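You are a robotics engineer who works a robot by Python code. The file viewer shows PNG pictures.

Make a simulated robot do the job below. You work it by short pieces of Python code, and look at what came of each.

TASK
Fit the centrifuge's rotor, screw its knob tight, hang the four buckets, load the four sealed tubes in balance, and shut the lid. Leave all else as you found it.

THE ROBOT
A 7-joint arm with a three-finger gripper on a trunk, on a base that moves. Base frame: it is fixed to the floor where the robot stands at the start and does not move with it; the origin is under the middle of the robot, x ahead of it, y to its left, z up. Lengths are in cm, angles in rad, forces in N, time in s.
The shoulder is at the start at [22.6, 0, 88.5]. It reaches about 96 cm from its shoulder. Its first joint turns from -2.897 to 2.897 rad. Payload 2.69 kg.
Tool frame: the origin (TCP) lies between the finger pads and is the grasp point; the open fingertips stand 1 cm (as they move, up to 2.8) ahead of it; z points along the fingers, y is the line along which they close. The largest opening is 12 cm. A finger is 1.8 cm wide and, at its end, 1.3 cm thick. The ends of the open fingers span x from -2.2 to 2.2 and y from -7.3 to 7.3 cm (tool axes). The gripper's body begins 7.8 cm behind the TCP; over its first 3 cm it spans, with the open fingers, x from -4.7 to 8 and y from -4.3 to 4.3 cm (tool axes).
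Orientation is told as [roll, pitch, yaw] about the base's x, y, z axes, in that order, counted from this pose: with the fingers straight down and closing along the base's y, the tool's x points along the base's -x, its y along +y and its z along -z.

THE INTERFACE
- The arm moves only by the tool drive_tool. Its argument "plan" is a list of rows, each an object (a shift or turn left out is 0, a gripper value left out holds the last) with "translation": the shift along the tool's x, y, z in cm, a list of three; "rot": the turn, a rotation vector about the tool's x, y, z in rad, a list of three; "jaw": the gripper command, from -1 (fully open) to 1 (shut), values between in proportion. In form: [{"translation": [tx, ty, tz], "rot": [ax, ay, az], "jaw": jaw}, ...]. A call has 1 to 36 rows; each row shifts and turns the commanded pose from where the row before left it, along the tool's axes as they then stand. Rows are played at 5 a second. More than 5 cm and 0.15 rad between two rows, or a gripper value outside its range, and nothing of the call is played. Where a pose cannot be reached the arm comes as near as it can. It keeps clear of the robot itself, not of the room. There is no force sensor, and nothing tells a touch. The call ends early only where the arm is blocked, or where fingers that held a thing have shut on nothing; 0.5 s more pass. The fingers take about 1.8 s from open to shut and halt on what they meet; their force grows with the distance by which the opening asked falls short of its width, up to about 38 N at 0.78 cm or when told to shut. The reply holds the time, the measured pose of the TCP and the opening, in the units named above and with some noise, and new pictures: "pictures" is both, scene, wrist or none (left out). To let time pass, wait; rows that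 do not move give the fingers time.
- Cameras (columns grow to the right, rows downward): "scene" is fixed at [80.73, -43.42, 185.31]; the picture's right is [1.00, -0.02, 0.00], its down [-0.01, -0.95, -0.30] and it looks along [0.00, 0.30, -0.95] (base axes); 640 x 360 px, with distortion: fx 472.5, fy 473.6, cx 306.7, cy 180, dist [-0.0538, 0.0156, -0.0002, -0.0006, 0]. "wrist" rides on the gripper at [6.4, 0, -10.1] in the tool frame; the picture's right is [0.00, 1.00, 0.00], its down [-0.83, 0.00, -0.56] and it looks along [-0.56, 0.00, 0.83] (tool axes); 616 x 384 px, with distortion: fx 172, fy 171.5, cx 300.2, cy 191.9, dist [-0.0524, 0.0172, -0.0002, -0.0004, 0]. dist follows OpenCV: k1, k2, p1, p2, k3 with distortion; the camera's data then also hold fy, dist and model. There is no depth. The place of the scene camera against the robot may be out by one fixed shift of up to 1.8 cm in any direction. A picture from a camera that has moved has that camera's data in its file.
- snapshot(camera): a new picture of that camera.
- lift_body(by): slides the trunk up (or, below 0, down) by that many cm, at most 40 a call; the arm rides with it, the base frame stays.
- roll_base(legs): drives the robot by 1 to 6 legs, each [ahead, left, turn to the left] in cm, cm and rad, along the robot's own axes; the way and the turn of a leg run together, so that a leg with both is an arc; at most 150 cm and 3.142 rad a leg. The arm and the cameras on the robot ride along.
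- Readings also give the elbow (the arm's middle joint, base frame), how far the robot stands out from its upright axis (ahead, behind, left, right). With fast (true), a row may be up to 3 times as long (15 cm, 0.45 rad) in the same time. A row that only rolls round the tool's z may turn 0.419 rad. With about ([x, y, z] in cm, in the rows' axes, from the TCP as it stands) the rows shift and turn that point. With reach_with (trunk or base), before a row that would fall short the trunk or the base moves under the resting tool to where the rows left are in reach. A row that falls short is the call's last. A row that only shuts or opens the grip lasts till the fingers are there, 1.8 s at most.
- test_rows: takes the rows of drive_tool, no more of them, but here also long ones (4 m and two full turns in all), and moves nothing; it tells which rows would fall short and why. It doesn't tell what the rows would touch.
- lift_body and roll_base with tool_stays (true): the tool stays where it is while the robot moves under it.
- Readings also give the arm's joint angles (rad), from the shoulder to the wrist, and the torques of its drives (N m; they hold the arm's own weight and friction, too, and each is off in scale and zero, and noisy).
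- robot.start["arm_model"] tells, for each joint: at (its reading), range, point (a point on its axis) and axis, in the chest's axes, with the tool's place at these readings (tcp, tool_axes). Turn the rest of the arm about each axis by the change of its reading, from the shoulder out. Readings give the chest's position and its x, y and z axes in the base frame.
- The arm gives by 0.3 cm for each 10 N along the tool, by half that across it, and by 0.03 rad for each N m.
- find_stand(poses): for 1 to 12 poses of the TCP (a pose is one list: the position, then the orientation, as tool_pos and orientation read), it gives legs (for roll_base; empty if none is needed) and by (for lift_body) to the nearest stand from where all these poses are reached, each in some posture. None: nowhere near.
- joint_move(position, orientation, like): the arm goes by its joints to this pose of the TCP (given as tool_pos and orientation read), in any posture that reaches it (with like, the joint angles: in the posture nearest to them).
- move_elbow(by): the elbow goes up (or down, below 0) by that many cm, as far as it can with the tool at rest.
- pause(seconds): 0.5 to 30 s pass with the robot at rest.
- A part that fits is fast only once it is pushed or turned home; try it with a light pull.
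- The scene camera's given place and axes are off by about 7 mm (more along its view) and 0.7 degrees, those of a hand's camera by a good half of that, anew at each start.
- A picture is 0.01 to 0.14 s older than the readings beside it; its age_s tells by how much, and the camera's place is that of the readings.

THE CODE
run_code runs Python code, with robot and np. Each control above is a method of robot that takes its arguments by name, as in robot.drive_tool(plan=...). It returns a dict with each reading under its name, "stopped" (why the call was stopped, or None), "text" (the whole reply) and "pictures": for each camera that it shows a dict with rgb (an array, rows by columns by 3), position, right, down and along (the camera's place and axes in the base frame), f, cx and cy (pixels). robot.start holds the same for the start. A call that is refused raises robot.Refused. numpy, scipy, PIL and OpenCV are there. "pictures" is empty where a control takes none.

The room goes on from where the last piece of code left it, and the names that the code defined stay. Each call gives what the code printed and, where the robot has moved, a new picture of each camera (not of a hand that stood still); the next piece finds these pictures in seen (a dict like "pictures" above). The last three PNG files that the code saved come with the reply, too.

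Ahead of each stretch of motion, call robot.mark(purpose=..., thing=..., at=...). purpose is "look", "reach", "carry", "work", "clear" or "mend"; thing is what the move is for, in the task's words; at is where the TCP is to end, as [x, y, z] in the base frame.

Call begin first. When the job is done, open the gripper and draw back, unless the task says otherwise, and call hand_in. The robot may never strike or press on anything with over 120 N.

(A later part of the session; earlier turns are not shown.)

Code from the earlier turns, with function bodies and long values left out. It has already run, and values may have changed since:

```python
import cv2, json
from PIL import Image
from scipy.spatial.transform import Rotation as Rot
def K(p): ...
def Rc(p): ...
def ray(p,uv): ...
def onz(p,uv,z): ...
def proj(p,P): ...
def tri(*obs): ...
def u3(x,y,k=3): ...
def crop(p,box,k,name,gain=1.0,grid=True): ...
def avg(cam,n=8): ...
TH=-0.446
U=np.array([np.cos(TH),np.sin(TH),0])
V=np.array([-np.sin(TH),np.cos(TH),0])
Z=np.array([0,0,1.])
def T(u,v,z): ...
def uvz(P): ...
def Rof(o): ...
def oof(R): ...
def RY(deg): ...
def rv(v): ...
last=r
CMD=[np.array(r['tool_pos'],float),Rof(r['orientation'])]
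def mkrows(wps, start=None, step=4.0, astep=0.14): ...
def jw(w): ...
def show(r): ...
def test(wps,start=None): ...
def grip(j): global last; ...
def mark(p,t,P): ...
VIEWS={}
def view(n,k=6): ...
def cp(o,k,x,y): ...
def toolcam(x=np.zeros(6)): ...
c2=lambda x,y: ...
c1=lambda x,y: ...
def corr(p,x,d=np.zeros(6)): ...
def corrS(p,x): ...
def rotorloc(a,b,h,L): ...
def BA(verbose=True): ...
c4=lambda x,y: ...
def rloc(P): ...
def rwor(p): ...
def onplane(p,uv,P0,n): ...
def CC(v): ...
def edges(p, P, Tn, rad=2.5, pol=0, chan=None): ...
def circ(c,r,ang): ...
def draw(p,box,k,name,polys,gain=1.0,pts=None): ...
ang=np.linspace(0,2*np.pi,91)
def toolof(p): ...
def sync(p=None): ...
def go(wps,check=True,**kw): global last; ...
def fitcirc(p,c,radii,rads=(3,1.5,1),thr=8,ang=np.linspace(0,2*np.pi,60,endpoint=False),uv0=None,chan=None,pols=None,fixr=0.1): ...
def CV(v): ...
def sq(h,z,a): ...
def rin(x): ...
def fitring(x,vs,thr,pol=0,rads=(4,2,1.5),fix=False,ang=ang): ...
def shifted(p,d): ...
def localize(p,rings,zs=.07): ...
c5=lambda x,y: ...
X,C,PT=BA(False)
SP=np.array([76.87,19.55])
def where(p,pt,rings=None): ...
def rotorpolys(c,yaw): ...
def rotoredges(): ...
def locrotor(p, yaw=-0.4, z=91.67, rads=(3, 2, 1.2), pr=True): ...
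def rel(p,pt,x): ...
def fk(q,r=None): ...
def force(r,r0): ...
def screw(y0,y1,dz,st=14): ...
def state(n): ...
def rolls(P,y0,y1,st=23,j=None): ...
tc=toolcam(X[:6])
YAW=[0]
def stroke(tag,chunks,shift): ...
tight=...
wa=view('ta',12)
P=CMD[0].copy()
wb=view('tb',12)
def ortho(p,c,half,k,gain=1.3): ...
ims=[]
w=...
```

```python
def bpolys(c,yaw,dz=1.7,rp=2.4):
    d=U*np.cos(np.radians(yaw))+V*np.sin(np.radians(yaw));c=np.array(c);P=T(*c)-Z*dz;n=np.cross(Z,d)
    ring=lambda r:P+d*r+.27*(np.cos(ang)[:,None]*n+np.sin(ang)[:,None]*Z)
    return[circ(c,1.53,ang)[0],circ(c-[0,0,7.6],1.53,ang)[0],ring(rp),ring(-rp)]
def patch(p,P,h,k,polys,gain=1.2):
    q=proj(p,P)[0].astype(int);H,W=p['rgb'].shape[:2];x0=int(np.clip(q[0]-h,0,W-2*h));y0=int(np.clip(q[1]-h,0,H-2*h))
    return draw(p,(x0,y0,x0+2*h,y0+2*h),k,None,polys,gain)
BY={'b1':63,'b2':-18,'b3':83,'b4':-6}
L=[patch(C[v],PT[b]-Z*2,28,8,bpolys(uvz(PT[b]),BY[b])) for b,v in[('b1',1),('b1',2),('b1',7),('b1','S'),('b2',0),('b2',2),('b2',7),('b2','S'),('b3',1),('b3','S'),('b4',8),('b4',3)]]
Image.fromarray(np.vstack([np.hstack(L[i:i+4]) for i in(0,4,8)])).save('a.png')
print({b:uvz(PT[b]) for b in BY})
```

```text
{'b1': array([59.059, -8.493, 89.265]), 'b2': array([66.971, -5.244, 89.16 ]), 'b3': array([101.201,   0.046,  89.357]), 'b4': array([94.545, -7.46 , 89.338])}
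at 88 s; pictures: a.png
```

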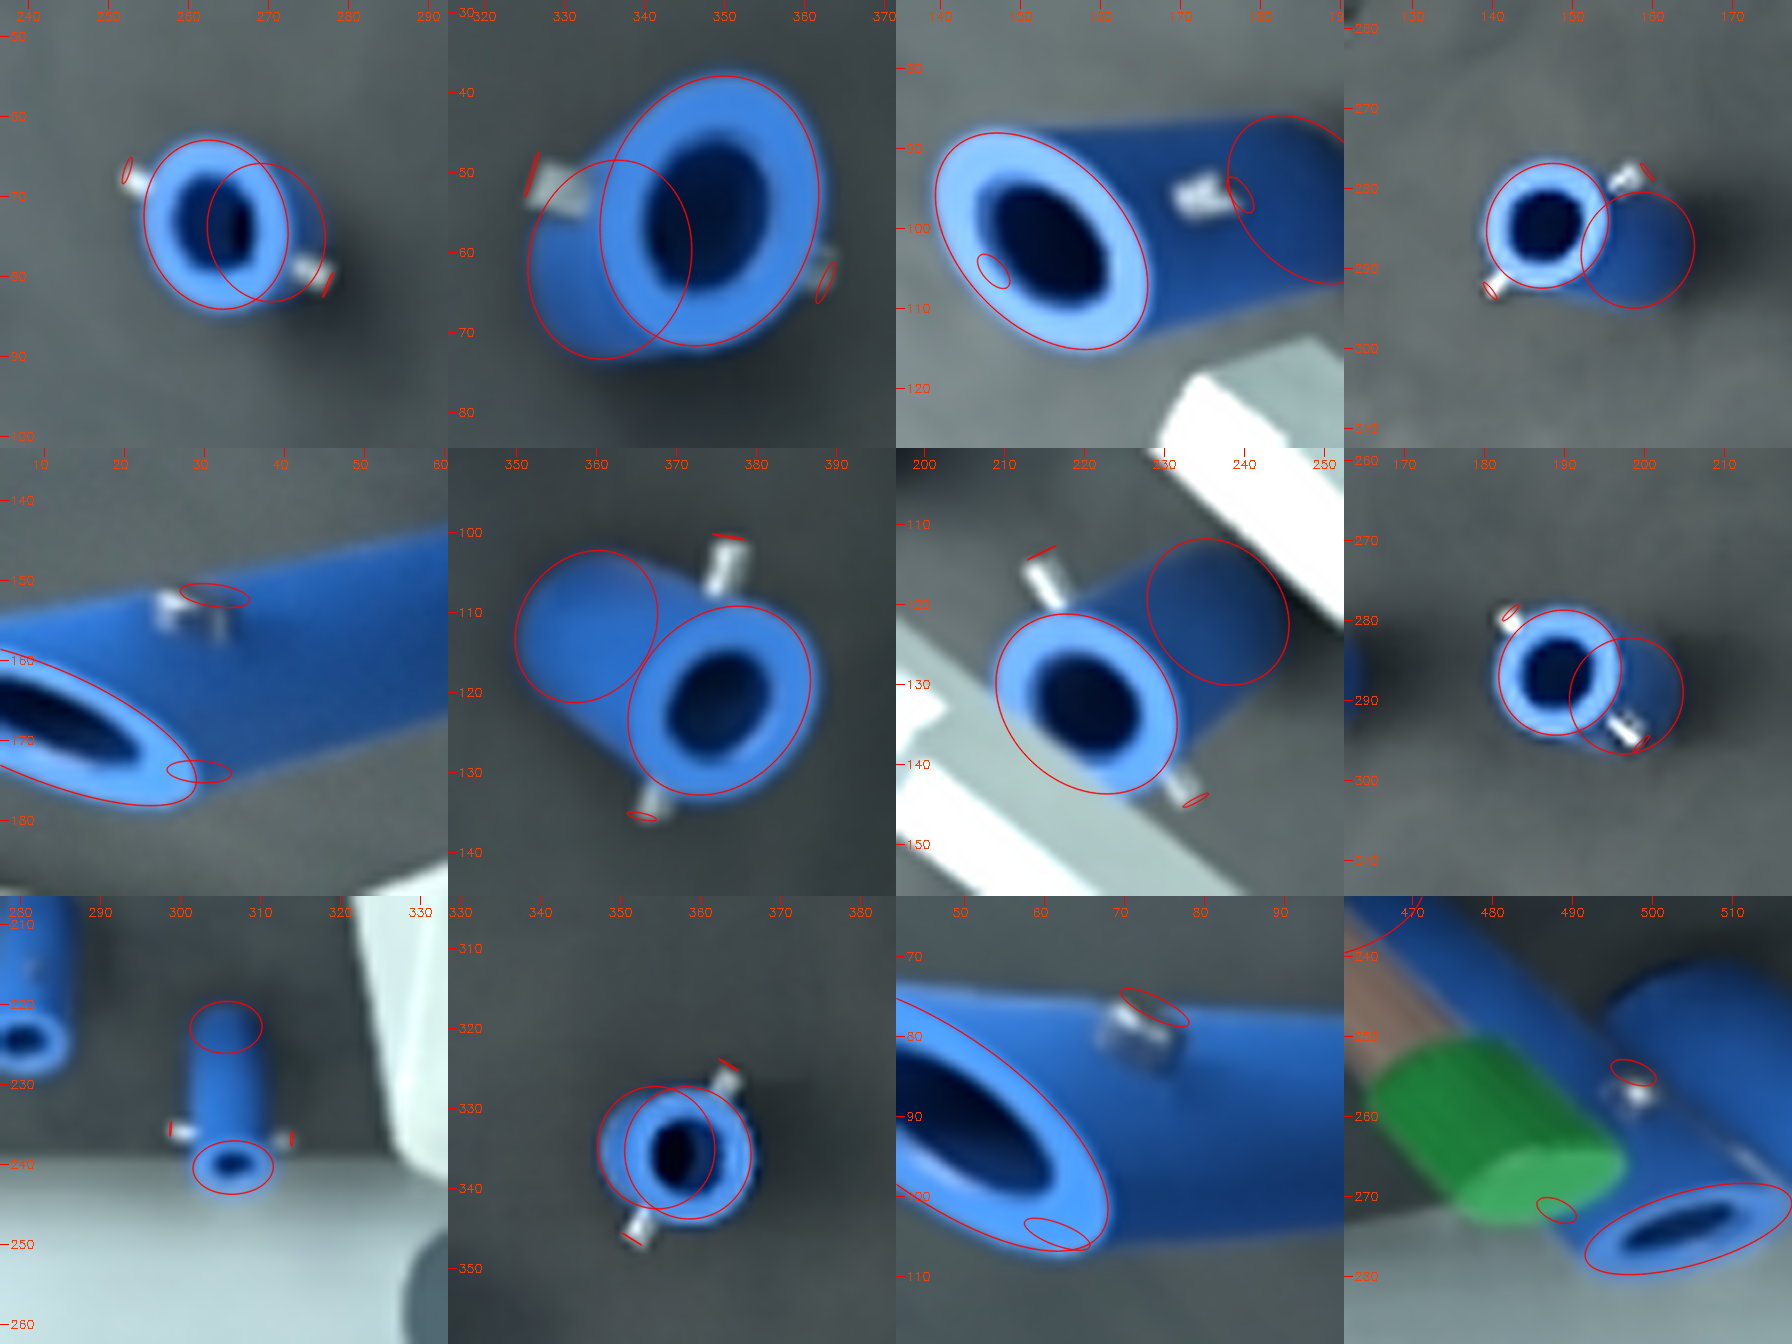

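```python
P=CMD[0].copy();R=CMD[1].copy()
B=T(59.06,-8.49,91.03)
test([(P+Z*7,R,None),(T(64,1,102),RY(72),None),(B+T(.3,1.5,8),RY(65),None),(B+Z*2.5,RY(63),None),(B,RY(63),None)])
mark('clear','knob',P+Z*6)
go([(P,RY(94),jw(5.2)),(P,RY(94),None),(P,RY(94),None),(P+Z*5,RY(94),None,2.5)]);wk=view('knobdone')
sync(wk)
mark('reach','bucket',B)
go([(T(74.5,16,102),RY(90),None),(T(63.5,1,102),RY(72),None),(B+T(.5,2,8.5),RY(65),None),(B+Z*2.5,RY(63),None,3)]);w=view('b1a')
crop(wk,(200,60,400,220),4,'b.png',1.2)
draw(CC(w),(240,115,360,215),9,'a.png',bpolys(uvz(PT['b1']),63,1.4),1.1);
```

```text
every row is in reach
t 90.0 uvz [ 76.702  19.593 100.19 ] rp [ 0.002 -0.003] yawT 94.25 w 5.2 err [-0.128  0.013 -0.04 ] stop None
   q [-1.447, 1.885, 1.311, 1.635, 1.234, 1.799, 1.225] tau [-0.21, 16.06, -9.35, -2.29, 0.01, 0.07, 0.07] elbow [ 42.009  25.595 114.58 ]
t 93.0 uvz [59.106 -8.517 93.71 ] rp [ 0.002 -0.003] yawT 63.08 w 5.2 err [ 0.046 -0.027  0.18 ] stop None
   q [-1.368, 1.894, 1.087, 2.527, 0.998, 1.567, 0.803] tau [-0.45, 9.3, -6.0, -4.4, -0.12, 0.12, 0.04] elbow [ 44.491  24.576 115.42 ]
at 93 s; pictures: scene, wrist, b.png, a.png
```

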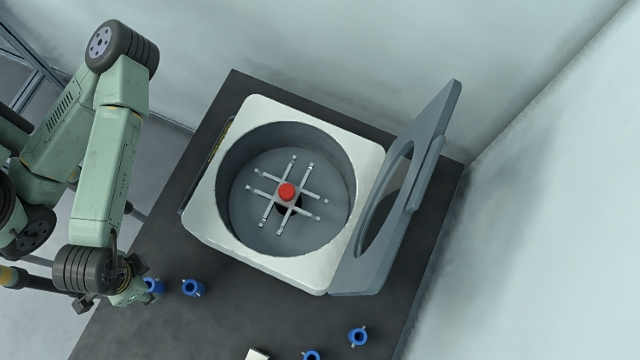

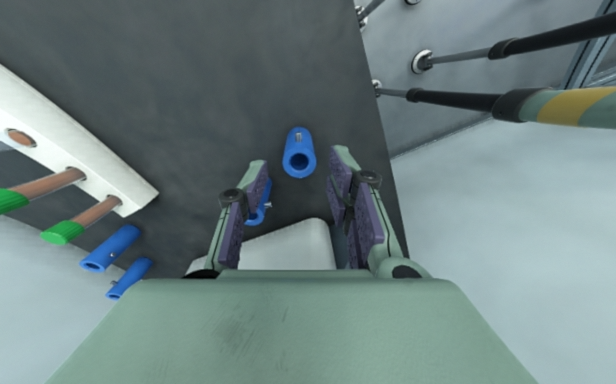

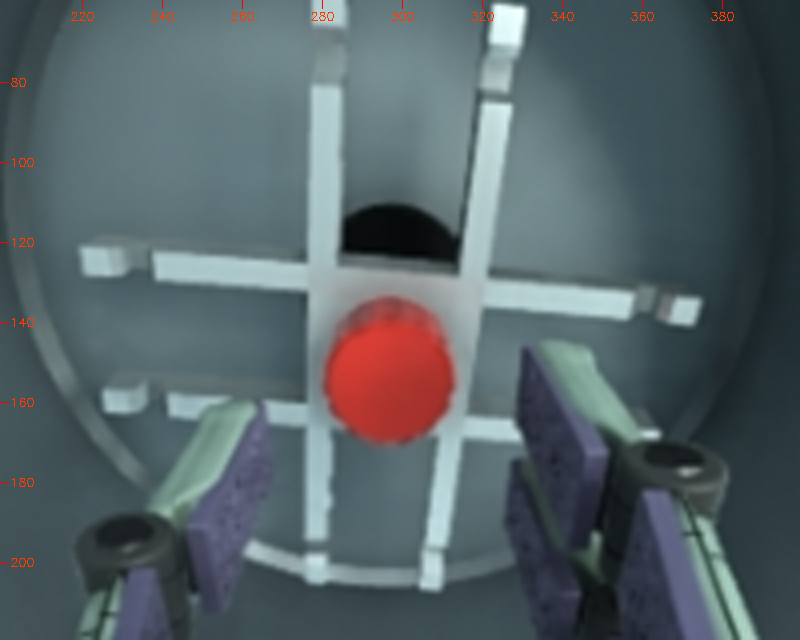

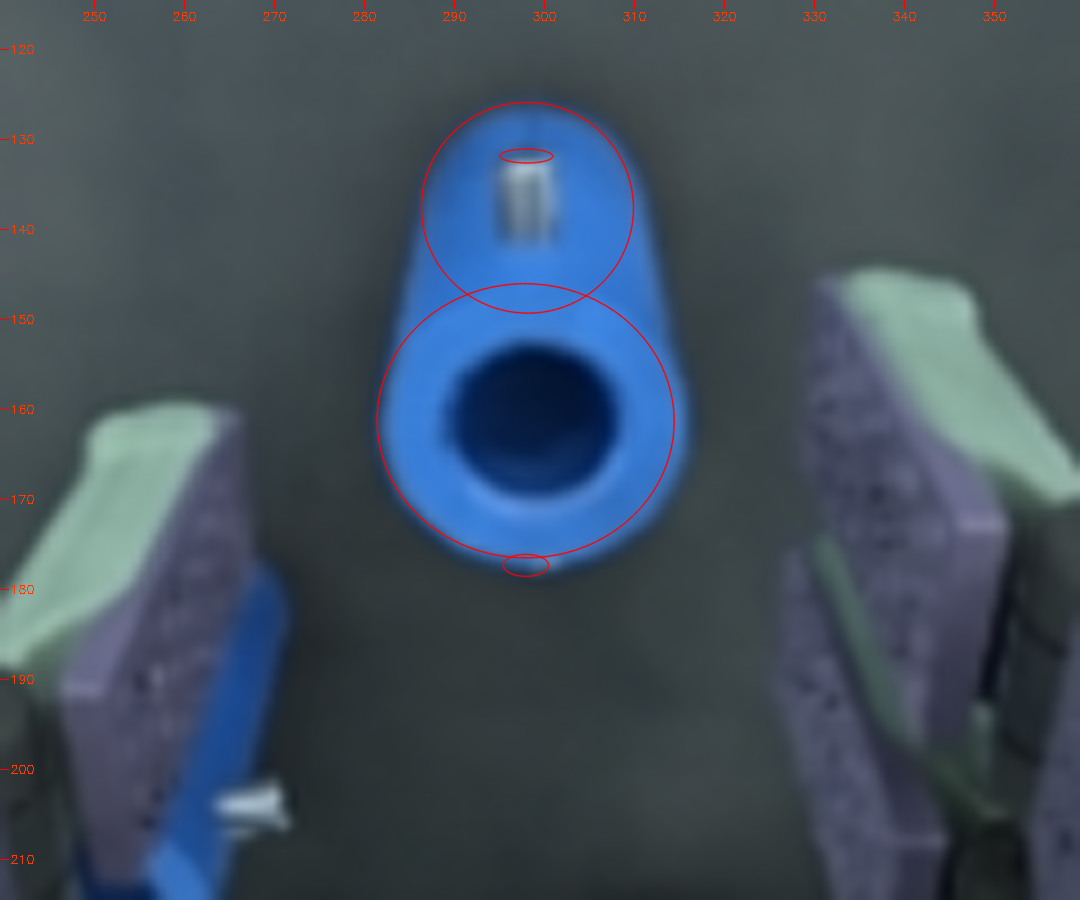

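```python
ZB=89.28
def pinpix(p,q0,h=5,hv=3):
    im=np.array(p['rgb'],np.float32);x0,y0=int(round(q0[0])),int(round(q0[1]))
    for it in range(2):
        s_=im[y0-hv:y0+hv+1,x0-h-1:x0+h+2];g=((s_[...,0]+1)/(s_[...,2]+1)).mean(0)
        g=g-np.linspace(g[0],g[-1],len(g));g=np.clip(g/g.max(),.15,.7)-.15
        xc=(g*np.arange(x0-h-1,x0+h+2)).sum()/g.sum();x0=int(round(xc))
    return np.array([xc,y0])
def seebucket(w,c0,yaw):
    c=CC(w);x,q,e=fitcirc(c,[c0[0],c0[1],ZB],np.array([.9,1.58]),rads=(3,2,1))
    Pc=T(x[0],x[1],ZB);d=RY(yaw)[:,0];pp=pinpix(w,proj(c,Pc-Z*1.4+d*2)[0]);dd=uvz(Pc-onz(c,pp,ZB-1.4))
    y=np.degrees(np.arctan2(dd[1],dd[0]));y=yaw+(y-yaw+180)%360-180
    print('bucket',x,e,'pin px',pp,'yaw %.1f'%y);return Pc,y
def inhand(w,z0):
    tc=toolcam(X[:6]);tc['rgb']=w['rgb'];x,q,e=fitcirc(tc,[0,0,z0],np.array([.9]),rads=(3,2,1));c=T(x[0],x[1],z0)
    pp=pinpix(w,proj(tc,c+[2,0,1.4])[0]);dd=onz(tc,pp,z0+1.4)-c;a=np.degrees(np.arctan2(dd[1],dd[0]))
    print('in hand',c,'r',x[2],'pin angle about tool z %.1f'%a);return c,a
Pc,y=seebucket(w,uvz(PT['b1']),63)
CMD[0]=toolof(w)[0];CMD[1]=Rot.from_matrix([toolof(w)[1],w['Rt']]).mean().as_matrix()
B=Pc+Z*1.72;R=RY(y)
mark('reach','bucket',B)
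go([(B+Z*1.2,R,jw(4.6)),(B,R,None)]);wb=view('b1b');inhand(wb,1.72)
grip(1);wc=view('b1c');inhand(wc,1.72)
mark('carry','bucket',T(SP[0]+7.05,SP[1],94.4))
go([(B+Z*1,R,None),(B+T(1,0,7),R,None,3)]);wd=view('b1d');BIN,BA_=inhand(wd,1.72)
def handpic(w,c,a,k=6):
    tc=toolcam(X[:6]);tc['rgb']=w['rgb'];d=np.array([np.cos(np.radians(a)),np.sin(np.radians(a)),0])
    return draw(tc,(255,120,345,210),k,None,[circ(uvz(c),1.55,ang)[0],circ(uvz(c)+[0,0,7.6],1.55,ang)[0],np.array([c+[0,0,1.4]+d*2.4,c+[0,0,1.4]+d*1.55])],1.1)
Image.fromarray(np.hstack([handpic(w_,BIN,BA_) for w_ in(wb,wc,wd)])).save('a.png')
```

```text
bucket [58.95  -8.498  0.855  1.617] 0.11347996289624732 pin px [298.092 136.   ] yaw 65.5
t 94.0 uvz [59.028 -8.632 91.17 ] rp [0.001 0.009] yawT 65.15 w 4.61 err [ 0.078 -0.134  0.17 ] stop None
   q [-1.367, 1.878, 1.168, 2.56, 1.065, 1.52, 0.759] tau [-0.32, 9.33, -6.59, -3.64, -0.03, 0.1, 0.05] elbow [ 44.852  24.981 114.65 ]
in hand [0.105 0.19  1.72 ] r 0.8532858504055341 pin angle about tool z -0.5
t 95.2 uvz [59.037 -8.628 91.17 ] rp [0.001 0.009] yawT 65.15 w 2.99 err [ 0.087 -0.13   0.17 ] stop None
   q [-1.367, 1.878, 1.168, 2.56, 1.065, 1.52, 0.759] tau [-0.24, 10.04, -5.87, -4.16, 0.0, 0.03, 0.01] elbow [ 44.706  24.612 114.38 ]
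in hand [0.088 0.064 1.72 ] r 0.8459763026233189 pin angle about tool z -0.1
t 96.3 uvz [59.871 -8.495 98.03 ] rp [-0.001  0.007] yawT 65.15 w 2.99 err [-0.079  0.003  0.03 ] stop None
   q [-1.365, 1.923, 0.986, 2.429, 0.897, 1.642, 0.805] tau [0.25, 10.1, -5.9, -4.71, 0.06, -0.02, -0.04] elbow [ 44.424  24.067 116.3  ]
in hand [0.085 0.064 1.72 ] r 0.8466364700791092 pin angle about tool z -0.1
at 96 s; pictures: scene, wrist, a.png
```

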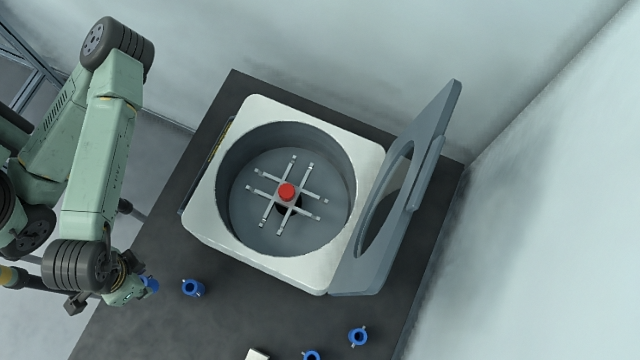

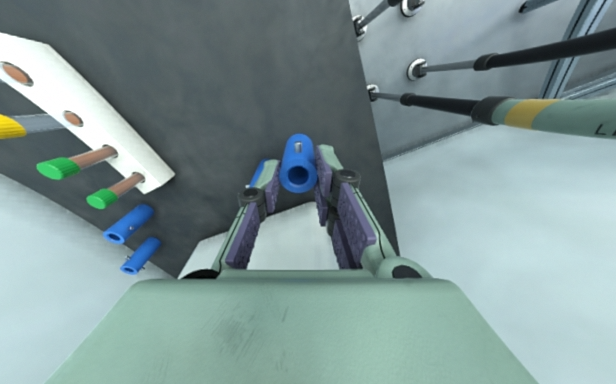

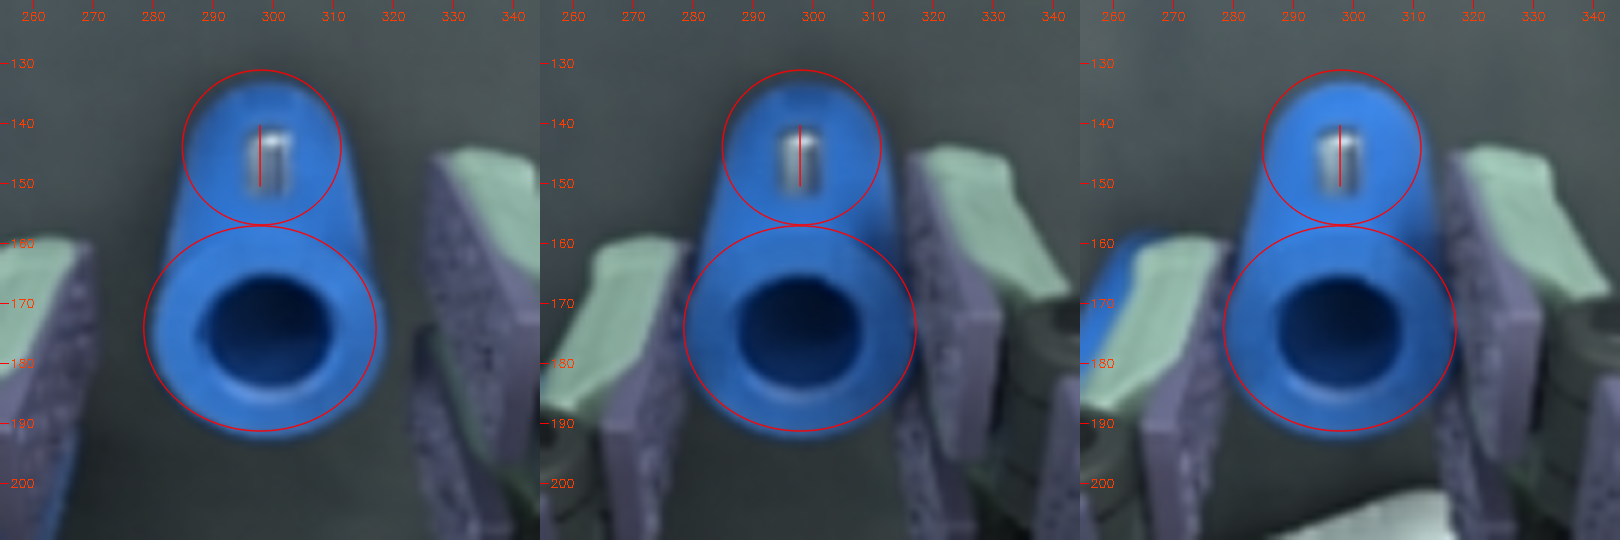

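```python
def toolavg(w):
    a,b=toolof(w);return (a+w['tool'])/2,Rot.from_matrix([b,w['Rt']]).mean().as_matrix()
def heldbucket(wgrasp,wnow):
    Rg_=Rot.from_matrix([toolavg(w)[1] for w in wgrasp]).mean().as_matrix();z=np.mean([toolavg(w)[0][2] for w in wgrasp])-ZB
    ax=Rg_.T@-Z;c,a=inhand(wnow,z+.15);top=c-ax*.15;print('top',top,'axis',ax);return top,ax,a
BTOP,BAX,BANG=heldbucket([wb,wc],wd)
def Rhold(yaw,ax,a):
    # tool orientation that makes the held axis vertical and its pins point along RY(yaw)'s x
    d=np.array([np.cos(np.radians(a)),np.sin(np.radians(a)),0]);d-=ax*(d@ax);d/=np.linalg.norm(d)
    return RY(yaw)@np.array([d,np.cross(ax,d),ax])
ROT=np.array([76.82,19.58,91.6]);RYAW=-.18
def slot(k,r=7.05,z=0): a=np.radians(RYAW+90*k);return T(ROT[0]+r*np.cos(a),ROT[1]+r*np.sin(a),ROT[2]+z)
sync(wd)
Rb=Rhold(90+RYAW,BAX,BANG)
Ph=slot(0,8.8,7.6+.9)-Rb@BTOP
mark('carry','bucket',slot(0,7.05,1)-Rb@BTOP)
go([(T(62,-5.5,106),RY(68),None),(T(65.5,.5,108.8),RY(73),None),(T(76,12,108.3),RY(84),None),(Ph+T(-1.2,-1,3.3),Rb,None,3),(Ph,Rb,None,2)])
w=view('b1e');x=locrotor(w,z=91.6)
def slotrel(w,x,k,pt):
    a=np.radians(x[3]+90*k);d=rel(w,pt,x);return np.array([d[0]*np.cos(a)+d[1]*np.sin(a),-d[0]*np.sin(a)+d[1]*np.cos(a),d[2]])
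print('bottom (radial,tang,z)',slotrel(w,x,0,BTOP+7.6*BAX),'pin',slotrel(w,x,0,BTOP+1.4*BAX));inhand(w,BTOP[2]+.15)
draw(CC(w),(240,80,400,220),7,'a.png',rotorpolys(x[:3],x[3]),1.2);
```

```text
in hand [-0.012  0.063  1.904] r 0.8597974453246098 pin angle about tool z -0.2
top [-0.011  0.064  1.754] axis [-0.008 -0.001  1.   ]
t 99.9 uvz [ 85.598  19.579 102.09 ] rp [-0.004  0.004] yawT 89.78 w 2.99 err [-0.088  0.023  0.237] stop None
   q [-1.164, 1.869, 1.33, 1.264, 1.342, 1.878, 1.398] tau [-0.76, 20.58, -9.38, -0.91, -0.05, -0.02, -0.01] elbow [ 51.628  22.169 114.06 ]
rotor seen at [76.71  19.625 91.51  -0.08 ] n 250 med res 0.10
bottom (radial,tang,z) [8.937 0.004 1.114] pin [ 8.917 -0.01   7.314]
in hand [-0.016  0.063  1.904] r 0.8559366485300005 pin angle about tool z -0.0
at 100 s; pictures: scene, wrist, a.png
```

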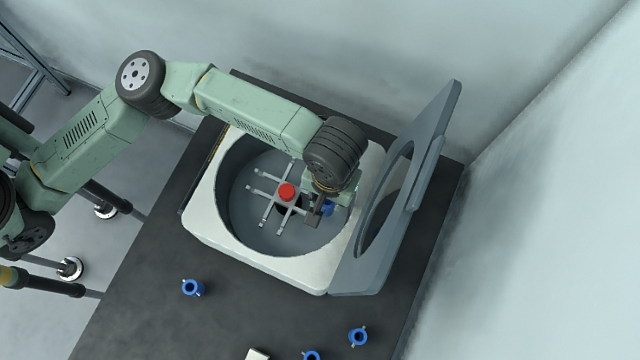

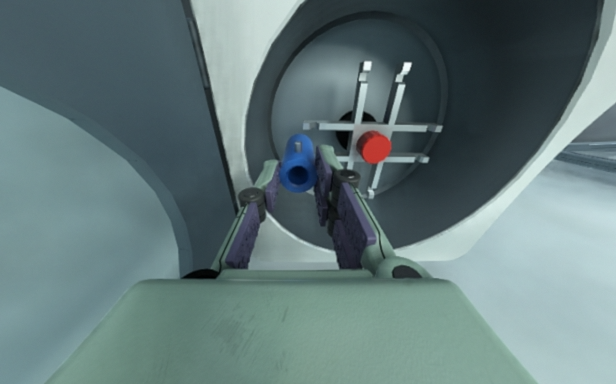

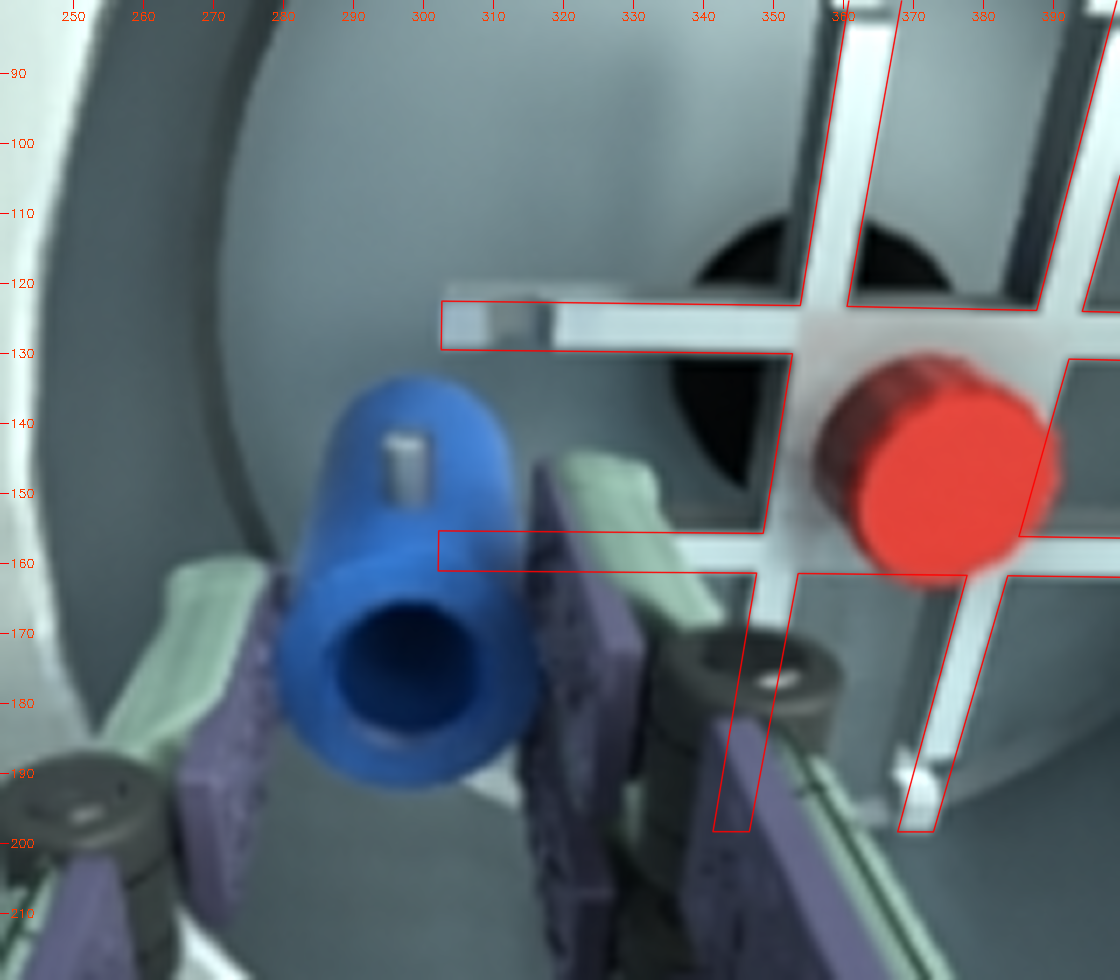

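```python
def reanchor(w,x):
    # set CMD so that the rotor, as seen, lies at ROT
    a,b=toolof(w);CMD[0]=a+T(*(ROT-x[:3]));CMD[1]=toolavg(w)[1]
def pinpose(k,r,z): return slot(k,r,z)-Rb@(BTOP+1.4*BAX)
reanchor(w,x);r0=last
go([(pinpose(0,8.9,5.2),Rb,None,1.1),(pinpose(0,7.1,3),Rb,None,.8),(pinpose(0,7.05,.6),Rb,None,.8)]);force(last,r0)
w=view('b1f');x=locrotor(w,z=91.6)
print('pin',slotrel(w,x,0,BTOP+1.4*BAX));inhand(w,BTOP[2]+.15)
crop(w,(250,110,370,210),9,'a.png',1.2);
```

```text
t 102.2 uvz [83.859 19.667 95.32 ] rp [0.007 0.008] yawT 89.32 w 2.99 err [-0.077  0.107 -0.033] stop None
   q [-1.26, 1.824, 1.428, 1.44, 1.326, 1.745, 1.361] tau [-0.51, 18.81, -9.85, -1.27, -0.04, 0.0, -0.03] elbow [ 48.623  24.489 111.68 ]
   force on hand uvz [-0.2  0.1  1.3] tau7 -0.02
rotor seen at [76.616 19.829 91.495  0.283] n 203 med res 0.20
pin [ 7.088 -0.025  0.444]
in hand [-0.013  0.082  1.904] r 0.8666195848658078 pin angle about tool z 0.9
at 102 s; pictures: scene, wrist, a.png
```

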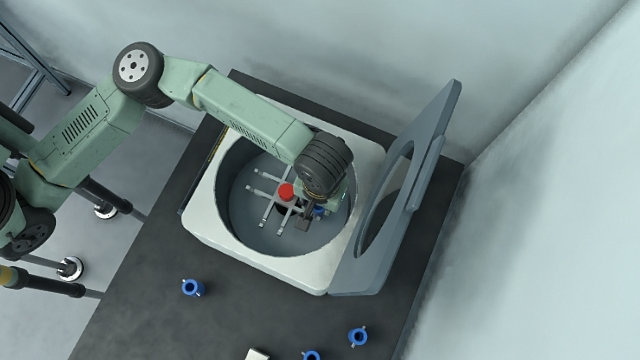

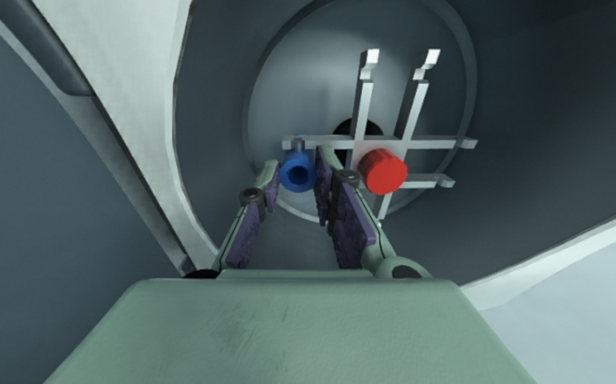

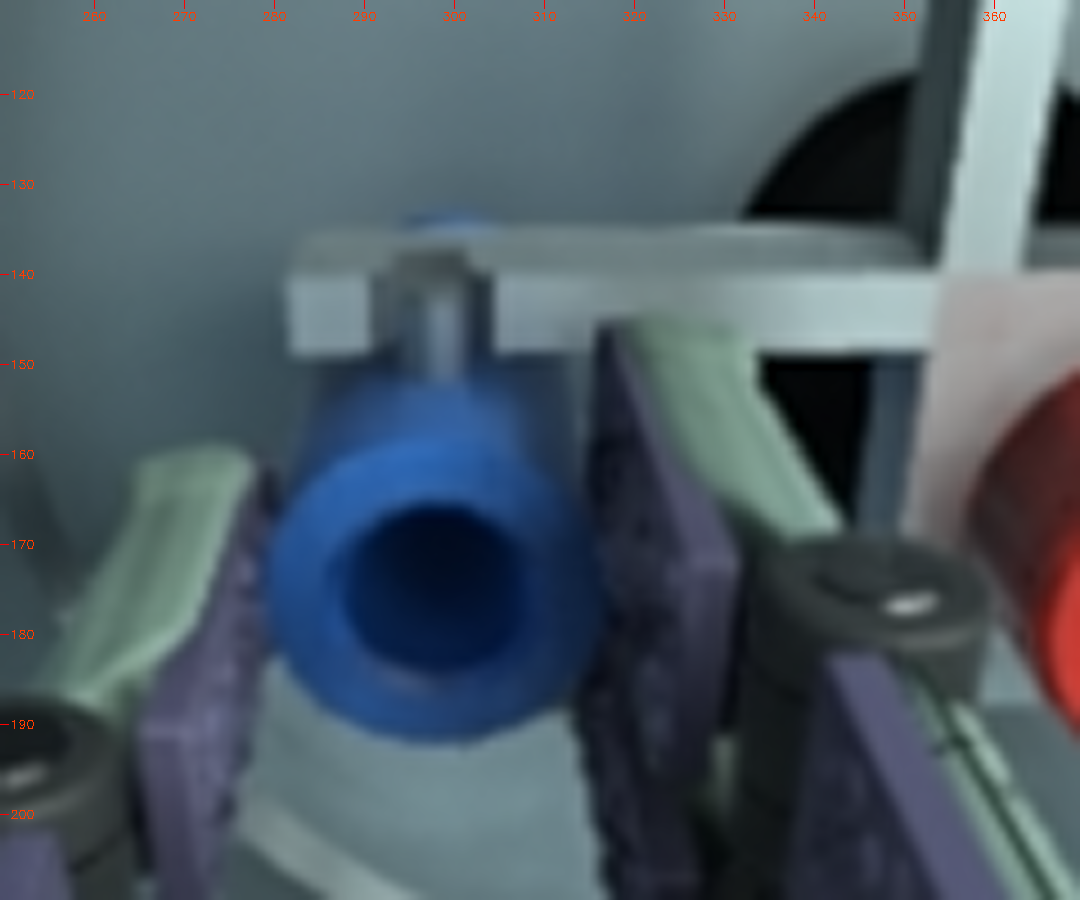

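```python
P=CMD[0]-Z*.72
go([(P,Rb,None,.36)]);force(last,r0);w1=view('b1g')
mark('clear','bucket',P+Z*6)
grip(jw(4.4));w2=view('b1h')
go([(P+Z*6,Rb,None,2)]);w3=view('b1i');x=locrotor(w3,z=91.6)
def hung(x,k): a=np.radians(x[3]+90*k);return np.array([x[0]+7.05*np.cos(a),x[1]+7.05*np.sin(a),x[2]+.92])
Image.fromarray(np.hstack([crop(w1,(255,110,345,200),6,None,1.3),crop(w2,(255,110,345,200),6,None,1.3),draw(CC(w3),(255,100,345,190),6,None,bpolys(hung(x,0),90,1.4),1.3)])).save('a.png')
```

```text
t 102.8 uvz [83.715 19.598 94.86 ] rp [0.007 0.008] yawT 89.32 w 2.99 err [-0.221  0.037  0.227] stop None
   q [-1.26, 1.819, 1.433, 1.443, 1.332, 1.738, 1.36] tau [-0.25, 16.42, -7.51, -1.01, -0.01, 0.14, -0.04] elbow [ 48.742  24.147 111.76 ]
   force on hand uvz [ 0.2 -0.1  7.2] tau7 -0.03
t 103.6 uvz [83.782 19.62  94.9  ] rp [0.002 0.011] yawT 89.38 w 4.42 err [-0.153  0.059  0.267] stop None
   q [-1.262, 1.815, 1.431, 1.443, 1.332, 1.737, 1.361] tau [-0.73, 16.39, -7.36, -0.73, -0.14, 0.36, 0.01] elbow [ 48.837  24.226 111.38 ]
t 104.7 uvz [ 83.845  19.605 100.64 ] rp [0.001 0.013] yawT 89.38 w 4.42 err [-0.091  0.044  0.007] stop None
   q [-1.237, 1.892, 1.377, 1.358, 1.276, 1.817, 1.391] tau [-0.12, 18.56, -8.81, -1.38, -0.01, 0.08, -0.06] elbow [ 49.164  23.241 114.53 ]
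rotor seen at [76.792 19.664 91.572  0.194] n 211 med res 0.20
at 105 s; pictures: scene, wrist, a.png
```

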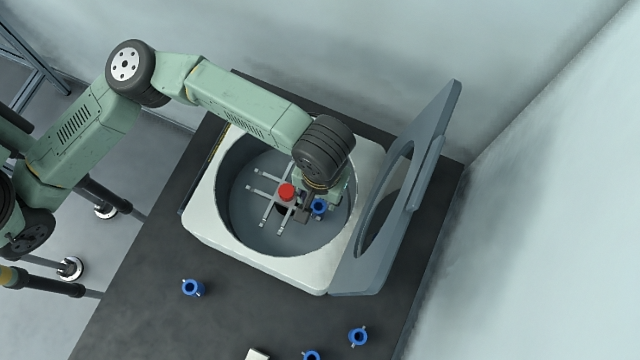

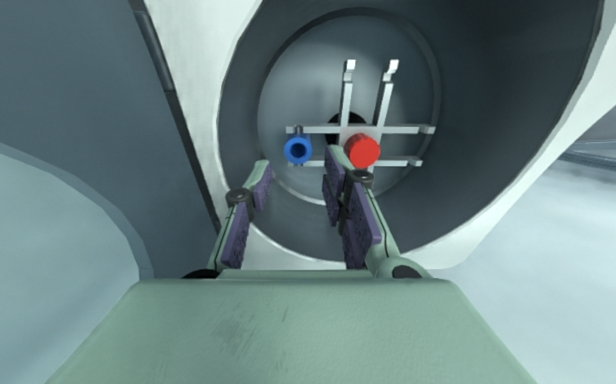

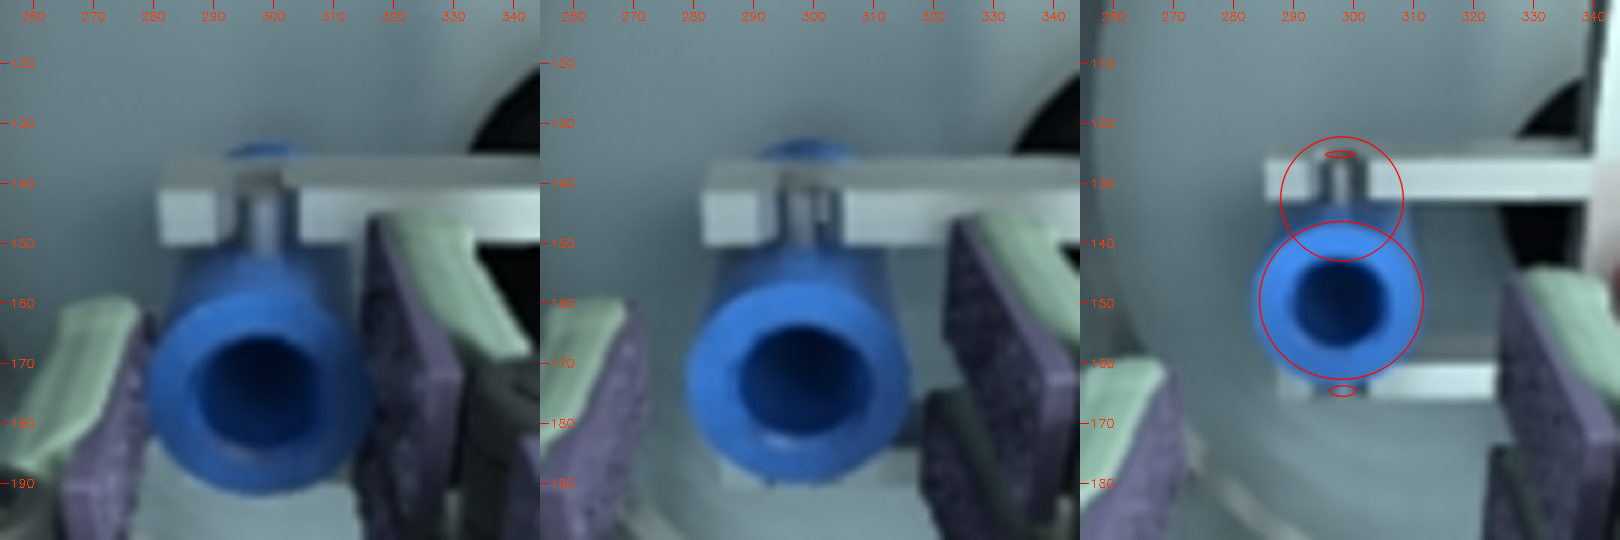

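```python
sync(w3)
LEAN=np.radians(12);Rl=RY(83)@rv([0,-LEAN,0])
B=T(101.2,0.03,ZB)-Rl[:,2]*1.55
mark('reach','bucket',B)
test([(T(83,15,102.3),RY(89),None),(T(84,-6,102.3),RY(86)@rv([0,-LEAN*.6,0]),None),(T(95,-8,99),Rl,None),(B+T(-.5,-4,4.5),Rl,None),(B,Rl,None)])
go([(T(83,15,102.3),RY(89),jw(5.2)),(T(84,-6,102.3),RY(86)@rv([0,-LEAN*.6,0]),None),(T(95,-8,99),Rl,None),(B+T(-.5,-4,4.5),Rl,None,2.5)])
w=view('b3a');Pc,y=seebucket(w,uvz(PT['b3']),83)
P_,R_,ax,pt=fk(last['joint angles']);print('elbow',uvz(pt[3]),'wrist',uvz(pt[5]))
sc=avg('scene',3);crop(sc,(180,160,480,360),5,'b.png')
draw(CC(w),(240,130,360,230),8,'a.png',bpolys(uvz(Pc),y,1.4),1.3);
```

```text
every row is in reach
t 108.1 uvz [100.597  -4.142  95.29 ] rp [ 0.003 -0.212] yawT 83.19 w 5.2 err [-0.064  0.148 -0.006] stop None
   q [-0.468, 1.89, 1.674, 0.946, 1.45, 1.749, 1.237] tau [-0.61, 23.18, -7.14, -2.13, 0.37, 0.1, -0.03] elbow [ 66.835   4.434 113.3  ]
bucket [101.133   0.125   0.835   1.638] 0.09071262144845393 pin px [297.268 156.   ] yaw 82.2
elbow [ 66.982   4.342 113.427] wrist [100.199  -9.13  118.281]
at 108 s; pictures: scene, wrist, b.png, a.png
```

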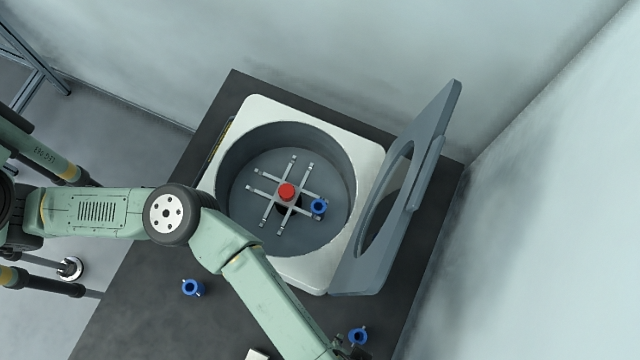

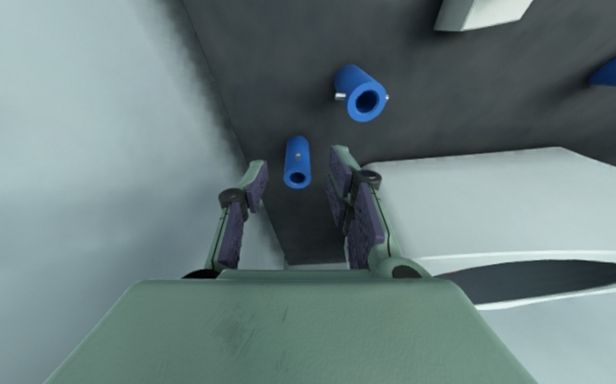

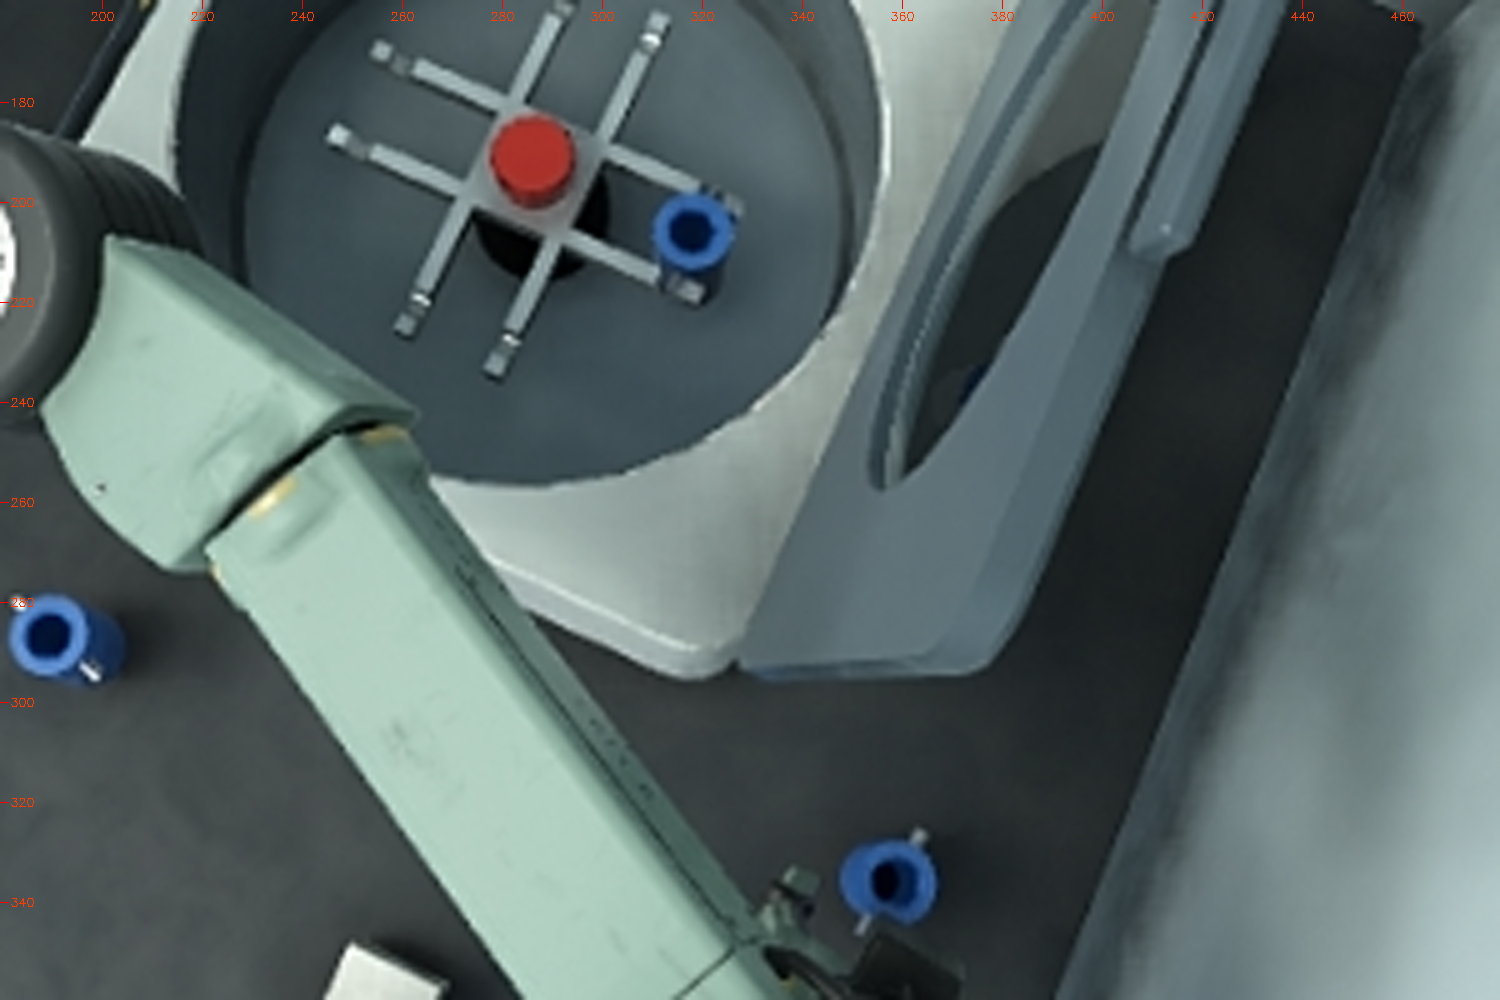

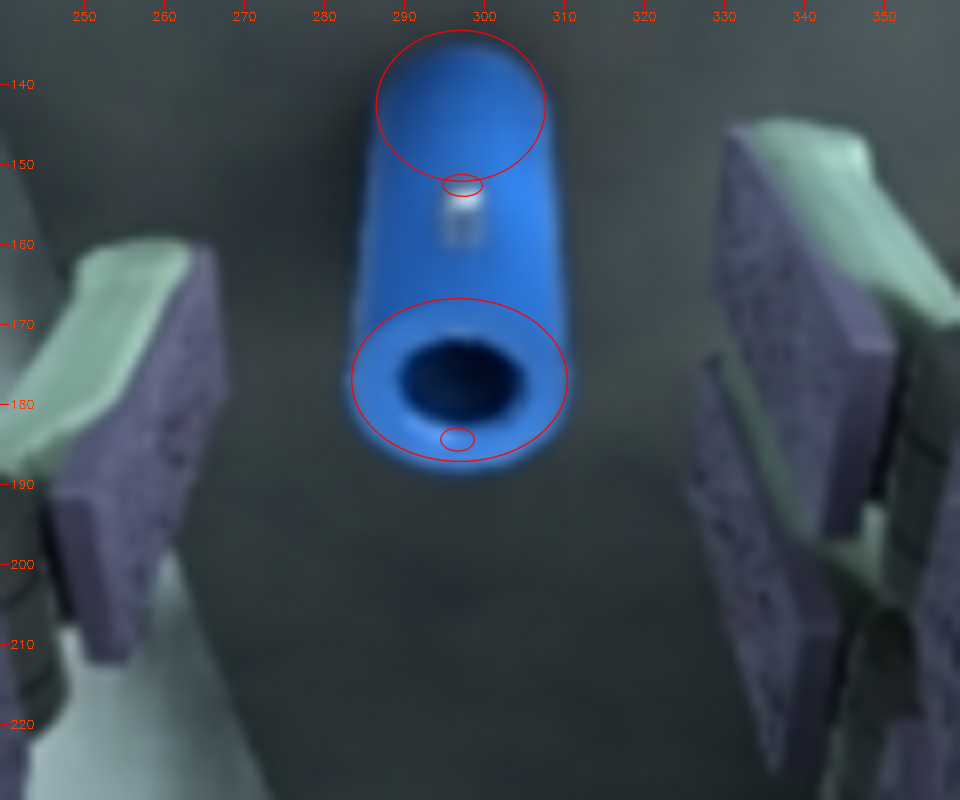

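```python
CMD[0]=toolof(w)[0];CMD[1]=toolavg(w)[1]
Rl=RY(82.5)@rv([0,-LEAN,0]);Pc=T(101.15,.12,ZB)
B=Pc-Rl@np.array([-.13,.05,1.55])
mark('reach','bucket',B)
go([(B-Rl[:,2]*2.4,Rl,jw(4.6),1.9),(B,Rl,None,1.2)]);wb=view('b3b')
def heldfit(w,top0,ax,h=None):
    # top circle in the plane normal to ax; returns top centre, pin angle, and the bottom edge's offset
    tc=toolcam(X[:6]);e1=np.cross([0,1,0],ax);e1/=np.linalg.norm(e1);M=np.array([e1,np.cross(ax,e1),ax])
    c=dict(tc);c['rgb']=w['rgb'];c['position']=M@tc['position']
    for k in('right','down','along'):c[k]=M@tc[k]
    t0=M@top0;z0=t0[2]+.15
    x,q,e=fitcirc(c,[*uvz(t0)[:2],z0],np.array([.86]),rads=(3,2,1));cc=T(x[0],x[1],t0[2])
    pp=pinpix(w,proj(c,cc+[1.95,0,1.4])[0]);dd=onz(c,pp,t0[2]+1.4)-cc;a=np.degrees(np.arctan2(dd[1],dd[0]))
    xb,qb,eb=fitcirc(c,[*uvz(cc)[:2],t0[2]+7.3],np.array([1.5]),rads=(4,2,1),ang=np.radians(np.linspace(-75,75,30))-TH,fixr=.002,chan=[-1,0,1])
    off=T(xb[0],xb[1],0)-[cc[0],cc[1],0]
    print('top',M.T@cc,'r %.3f pin %.1f'%(x[2],a),'bottom off',off[:2]);return M.T@cc,a,off
print('ref b1');heldfit(VIEWS['b1b'],BTOP,BAX);heldfit(VIEWS['b1d'],BTOP,BAX)
a_,b_=toolavg(wb);ax0=b_.T@-Z;top0=b_.T@(Pc-a_);print(top0,ax0)
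top,a,off0=heldfit(wb,top0,ax0)
assert abs(top[0]+.13)<.2 and abs(top[1])<.25
grip(1);wc=view('b3c');heldfit(wc,top0,ax0)
mark('carry','bucket',slot(2,7.05,3))
go([(B+T(0,-.1,1),Rl,None),(B+T(-.3,-2,6),Rl,None,2.7)]);wd=view('b3d');top,a,off=heldfit(wd,top0,ax0)
Image.fromarray(np.hstack([crop(w_,(255,110,345,200),6,None,1.2) for w_ in(wb,wc,wd)])).save('a.png')
```

```text
t 109.4 uvz [101.247  -0.517  90.79 ] rp [ 0.002 -0.211] yawT 82.22 w 4.58 err [ 0.106 -0.185  0.021] stop None
   q [-0.531, 1.833, 1.7, 0.981, 1.485, 1.676, 1.283] tau [-0.86, 23.02, -7.41, -1.83, 0.31, 0.09, -0.02] elbow [ 66.501   6.801 111.32 ]
ref b1
top [0.008 0.192 1.754] r 0.864 pin -0.7 bottom off [0.029 0.001]
top [-0.01   0.065  1.754] r 0.857 pin -0.2 bottom off [0.05  0.111]
[-0.272  0.145  1.625] [ 0.209 -0.003  0.978]
top [-0.422  0.081  1.657] r 0.856 pin 0.0 bottom off [0.093 0.014]
Traceback (most recent call last):
  File "code46", line 21, in <module>
    assert abs(top[0]+.13)<.2 and abs(top[1])<.25
           ^^^^^^^^^^^^^^^^^^^^^^^^^^^^^^^^^^^^^^
AssertionError
at 109 s; pictures: scene, wrist
```

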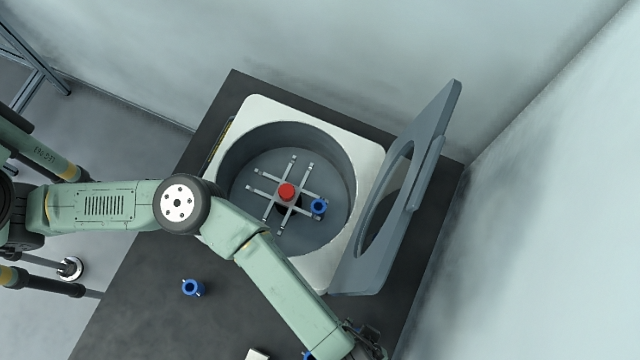

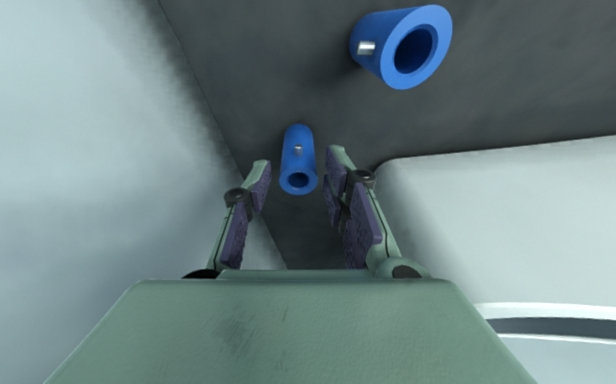

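```python
B=B+Rl@np.array([-.27,0,.06])
go([(B,Rl,jw(4))]);wb=view('b3b')
a_,b_=toolavg(wb);ax0=b_.T@-Z;top0=np.array([-.15,.08,1.59])
top,a,off0=heldfit(wb,top0,ax0)
grip(1);wc=view('b3c');heldfit(wc,top0,ax0)
mark('carry','bucket',slot(2,7.05,3))
go([(B+T(0,-.1,1),Rl,None),(B+T(-.3,-2,6),Rl,None,2.7)]);wd=view('b3d');top,a,off=heldfit(wd,top0,ax0)
Image.fromarray(np.hstack([crop(w_,(255,110,345,200),6,None,1.2) for w_ in(wb,wc,wd)])).save('a.png')
```

```text
t 110.2 uvz [101.287  -0.298  90.72 ] rp [ 0.002 -0.211] yawT 82.22 w 4.0 err [ 0.109 -0.24  -0.047] stop None
   q [-0.534, 1.833, 1.7, 0.979, 1.485, 1.674, 1.288] tau [-0.04, 23.4, -7.32, -1.99, 0.3, 0.17, 0.02] elbow [ 66.589   6.688 111.32 ]
top [-0.098  0.045  1.579] r 0.859 pin -0.1 bottom off [0.08  0.009]
t 111.2 uvz [101.296  -0.294  90.73 ] rp [ 0.    -0.211] yawT 82.22 w 3.09 err [ 0.119 -0.236 -0.037] stop None
   q [-0.534, 1.833, 1.7, 0.979, 1.485, 1.674, 1.288] tau [-0.25, 23.05, -7.28, -1.75, 0.25, 0.2, 0.04] elbow [ 66.589   6.688 111.32 ]
top [-0.087  0.042  1.576] r 0.857 pin -0.0 bottom off [0.079 0.027]
t 112.3 uvz [100.909  -2.175  96.68 ] rp [ 0.002 -0.211] yawT 82.22 w 3.09 err [ 0.032 -0.117 -0.087] stop None
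   q [-0.48, 1.908, 1.669, 0.908, 1.45, 1.763, 1.307] tau [-0.43, 24.18, -7.17, -2.47, 0.35, 0.18, 0.05] elbow [ 66.542   4.56  114.01 ]
top [-0.09   0.052  1.577] r 0.852 pin 0.2 bottom off [0.092 0.012]
at 112 s; pictures: scene, wrist, a.png
```

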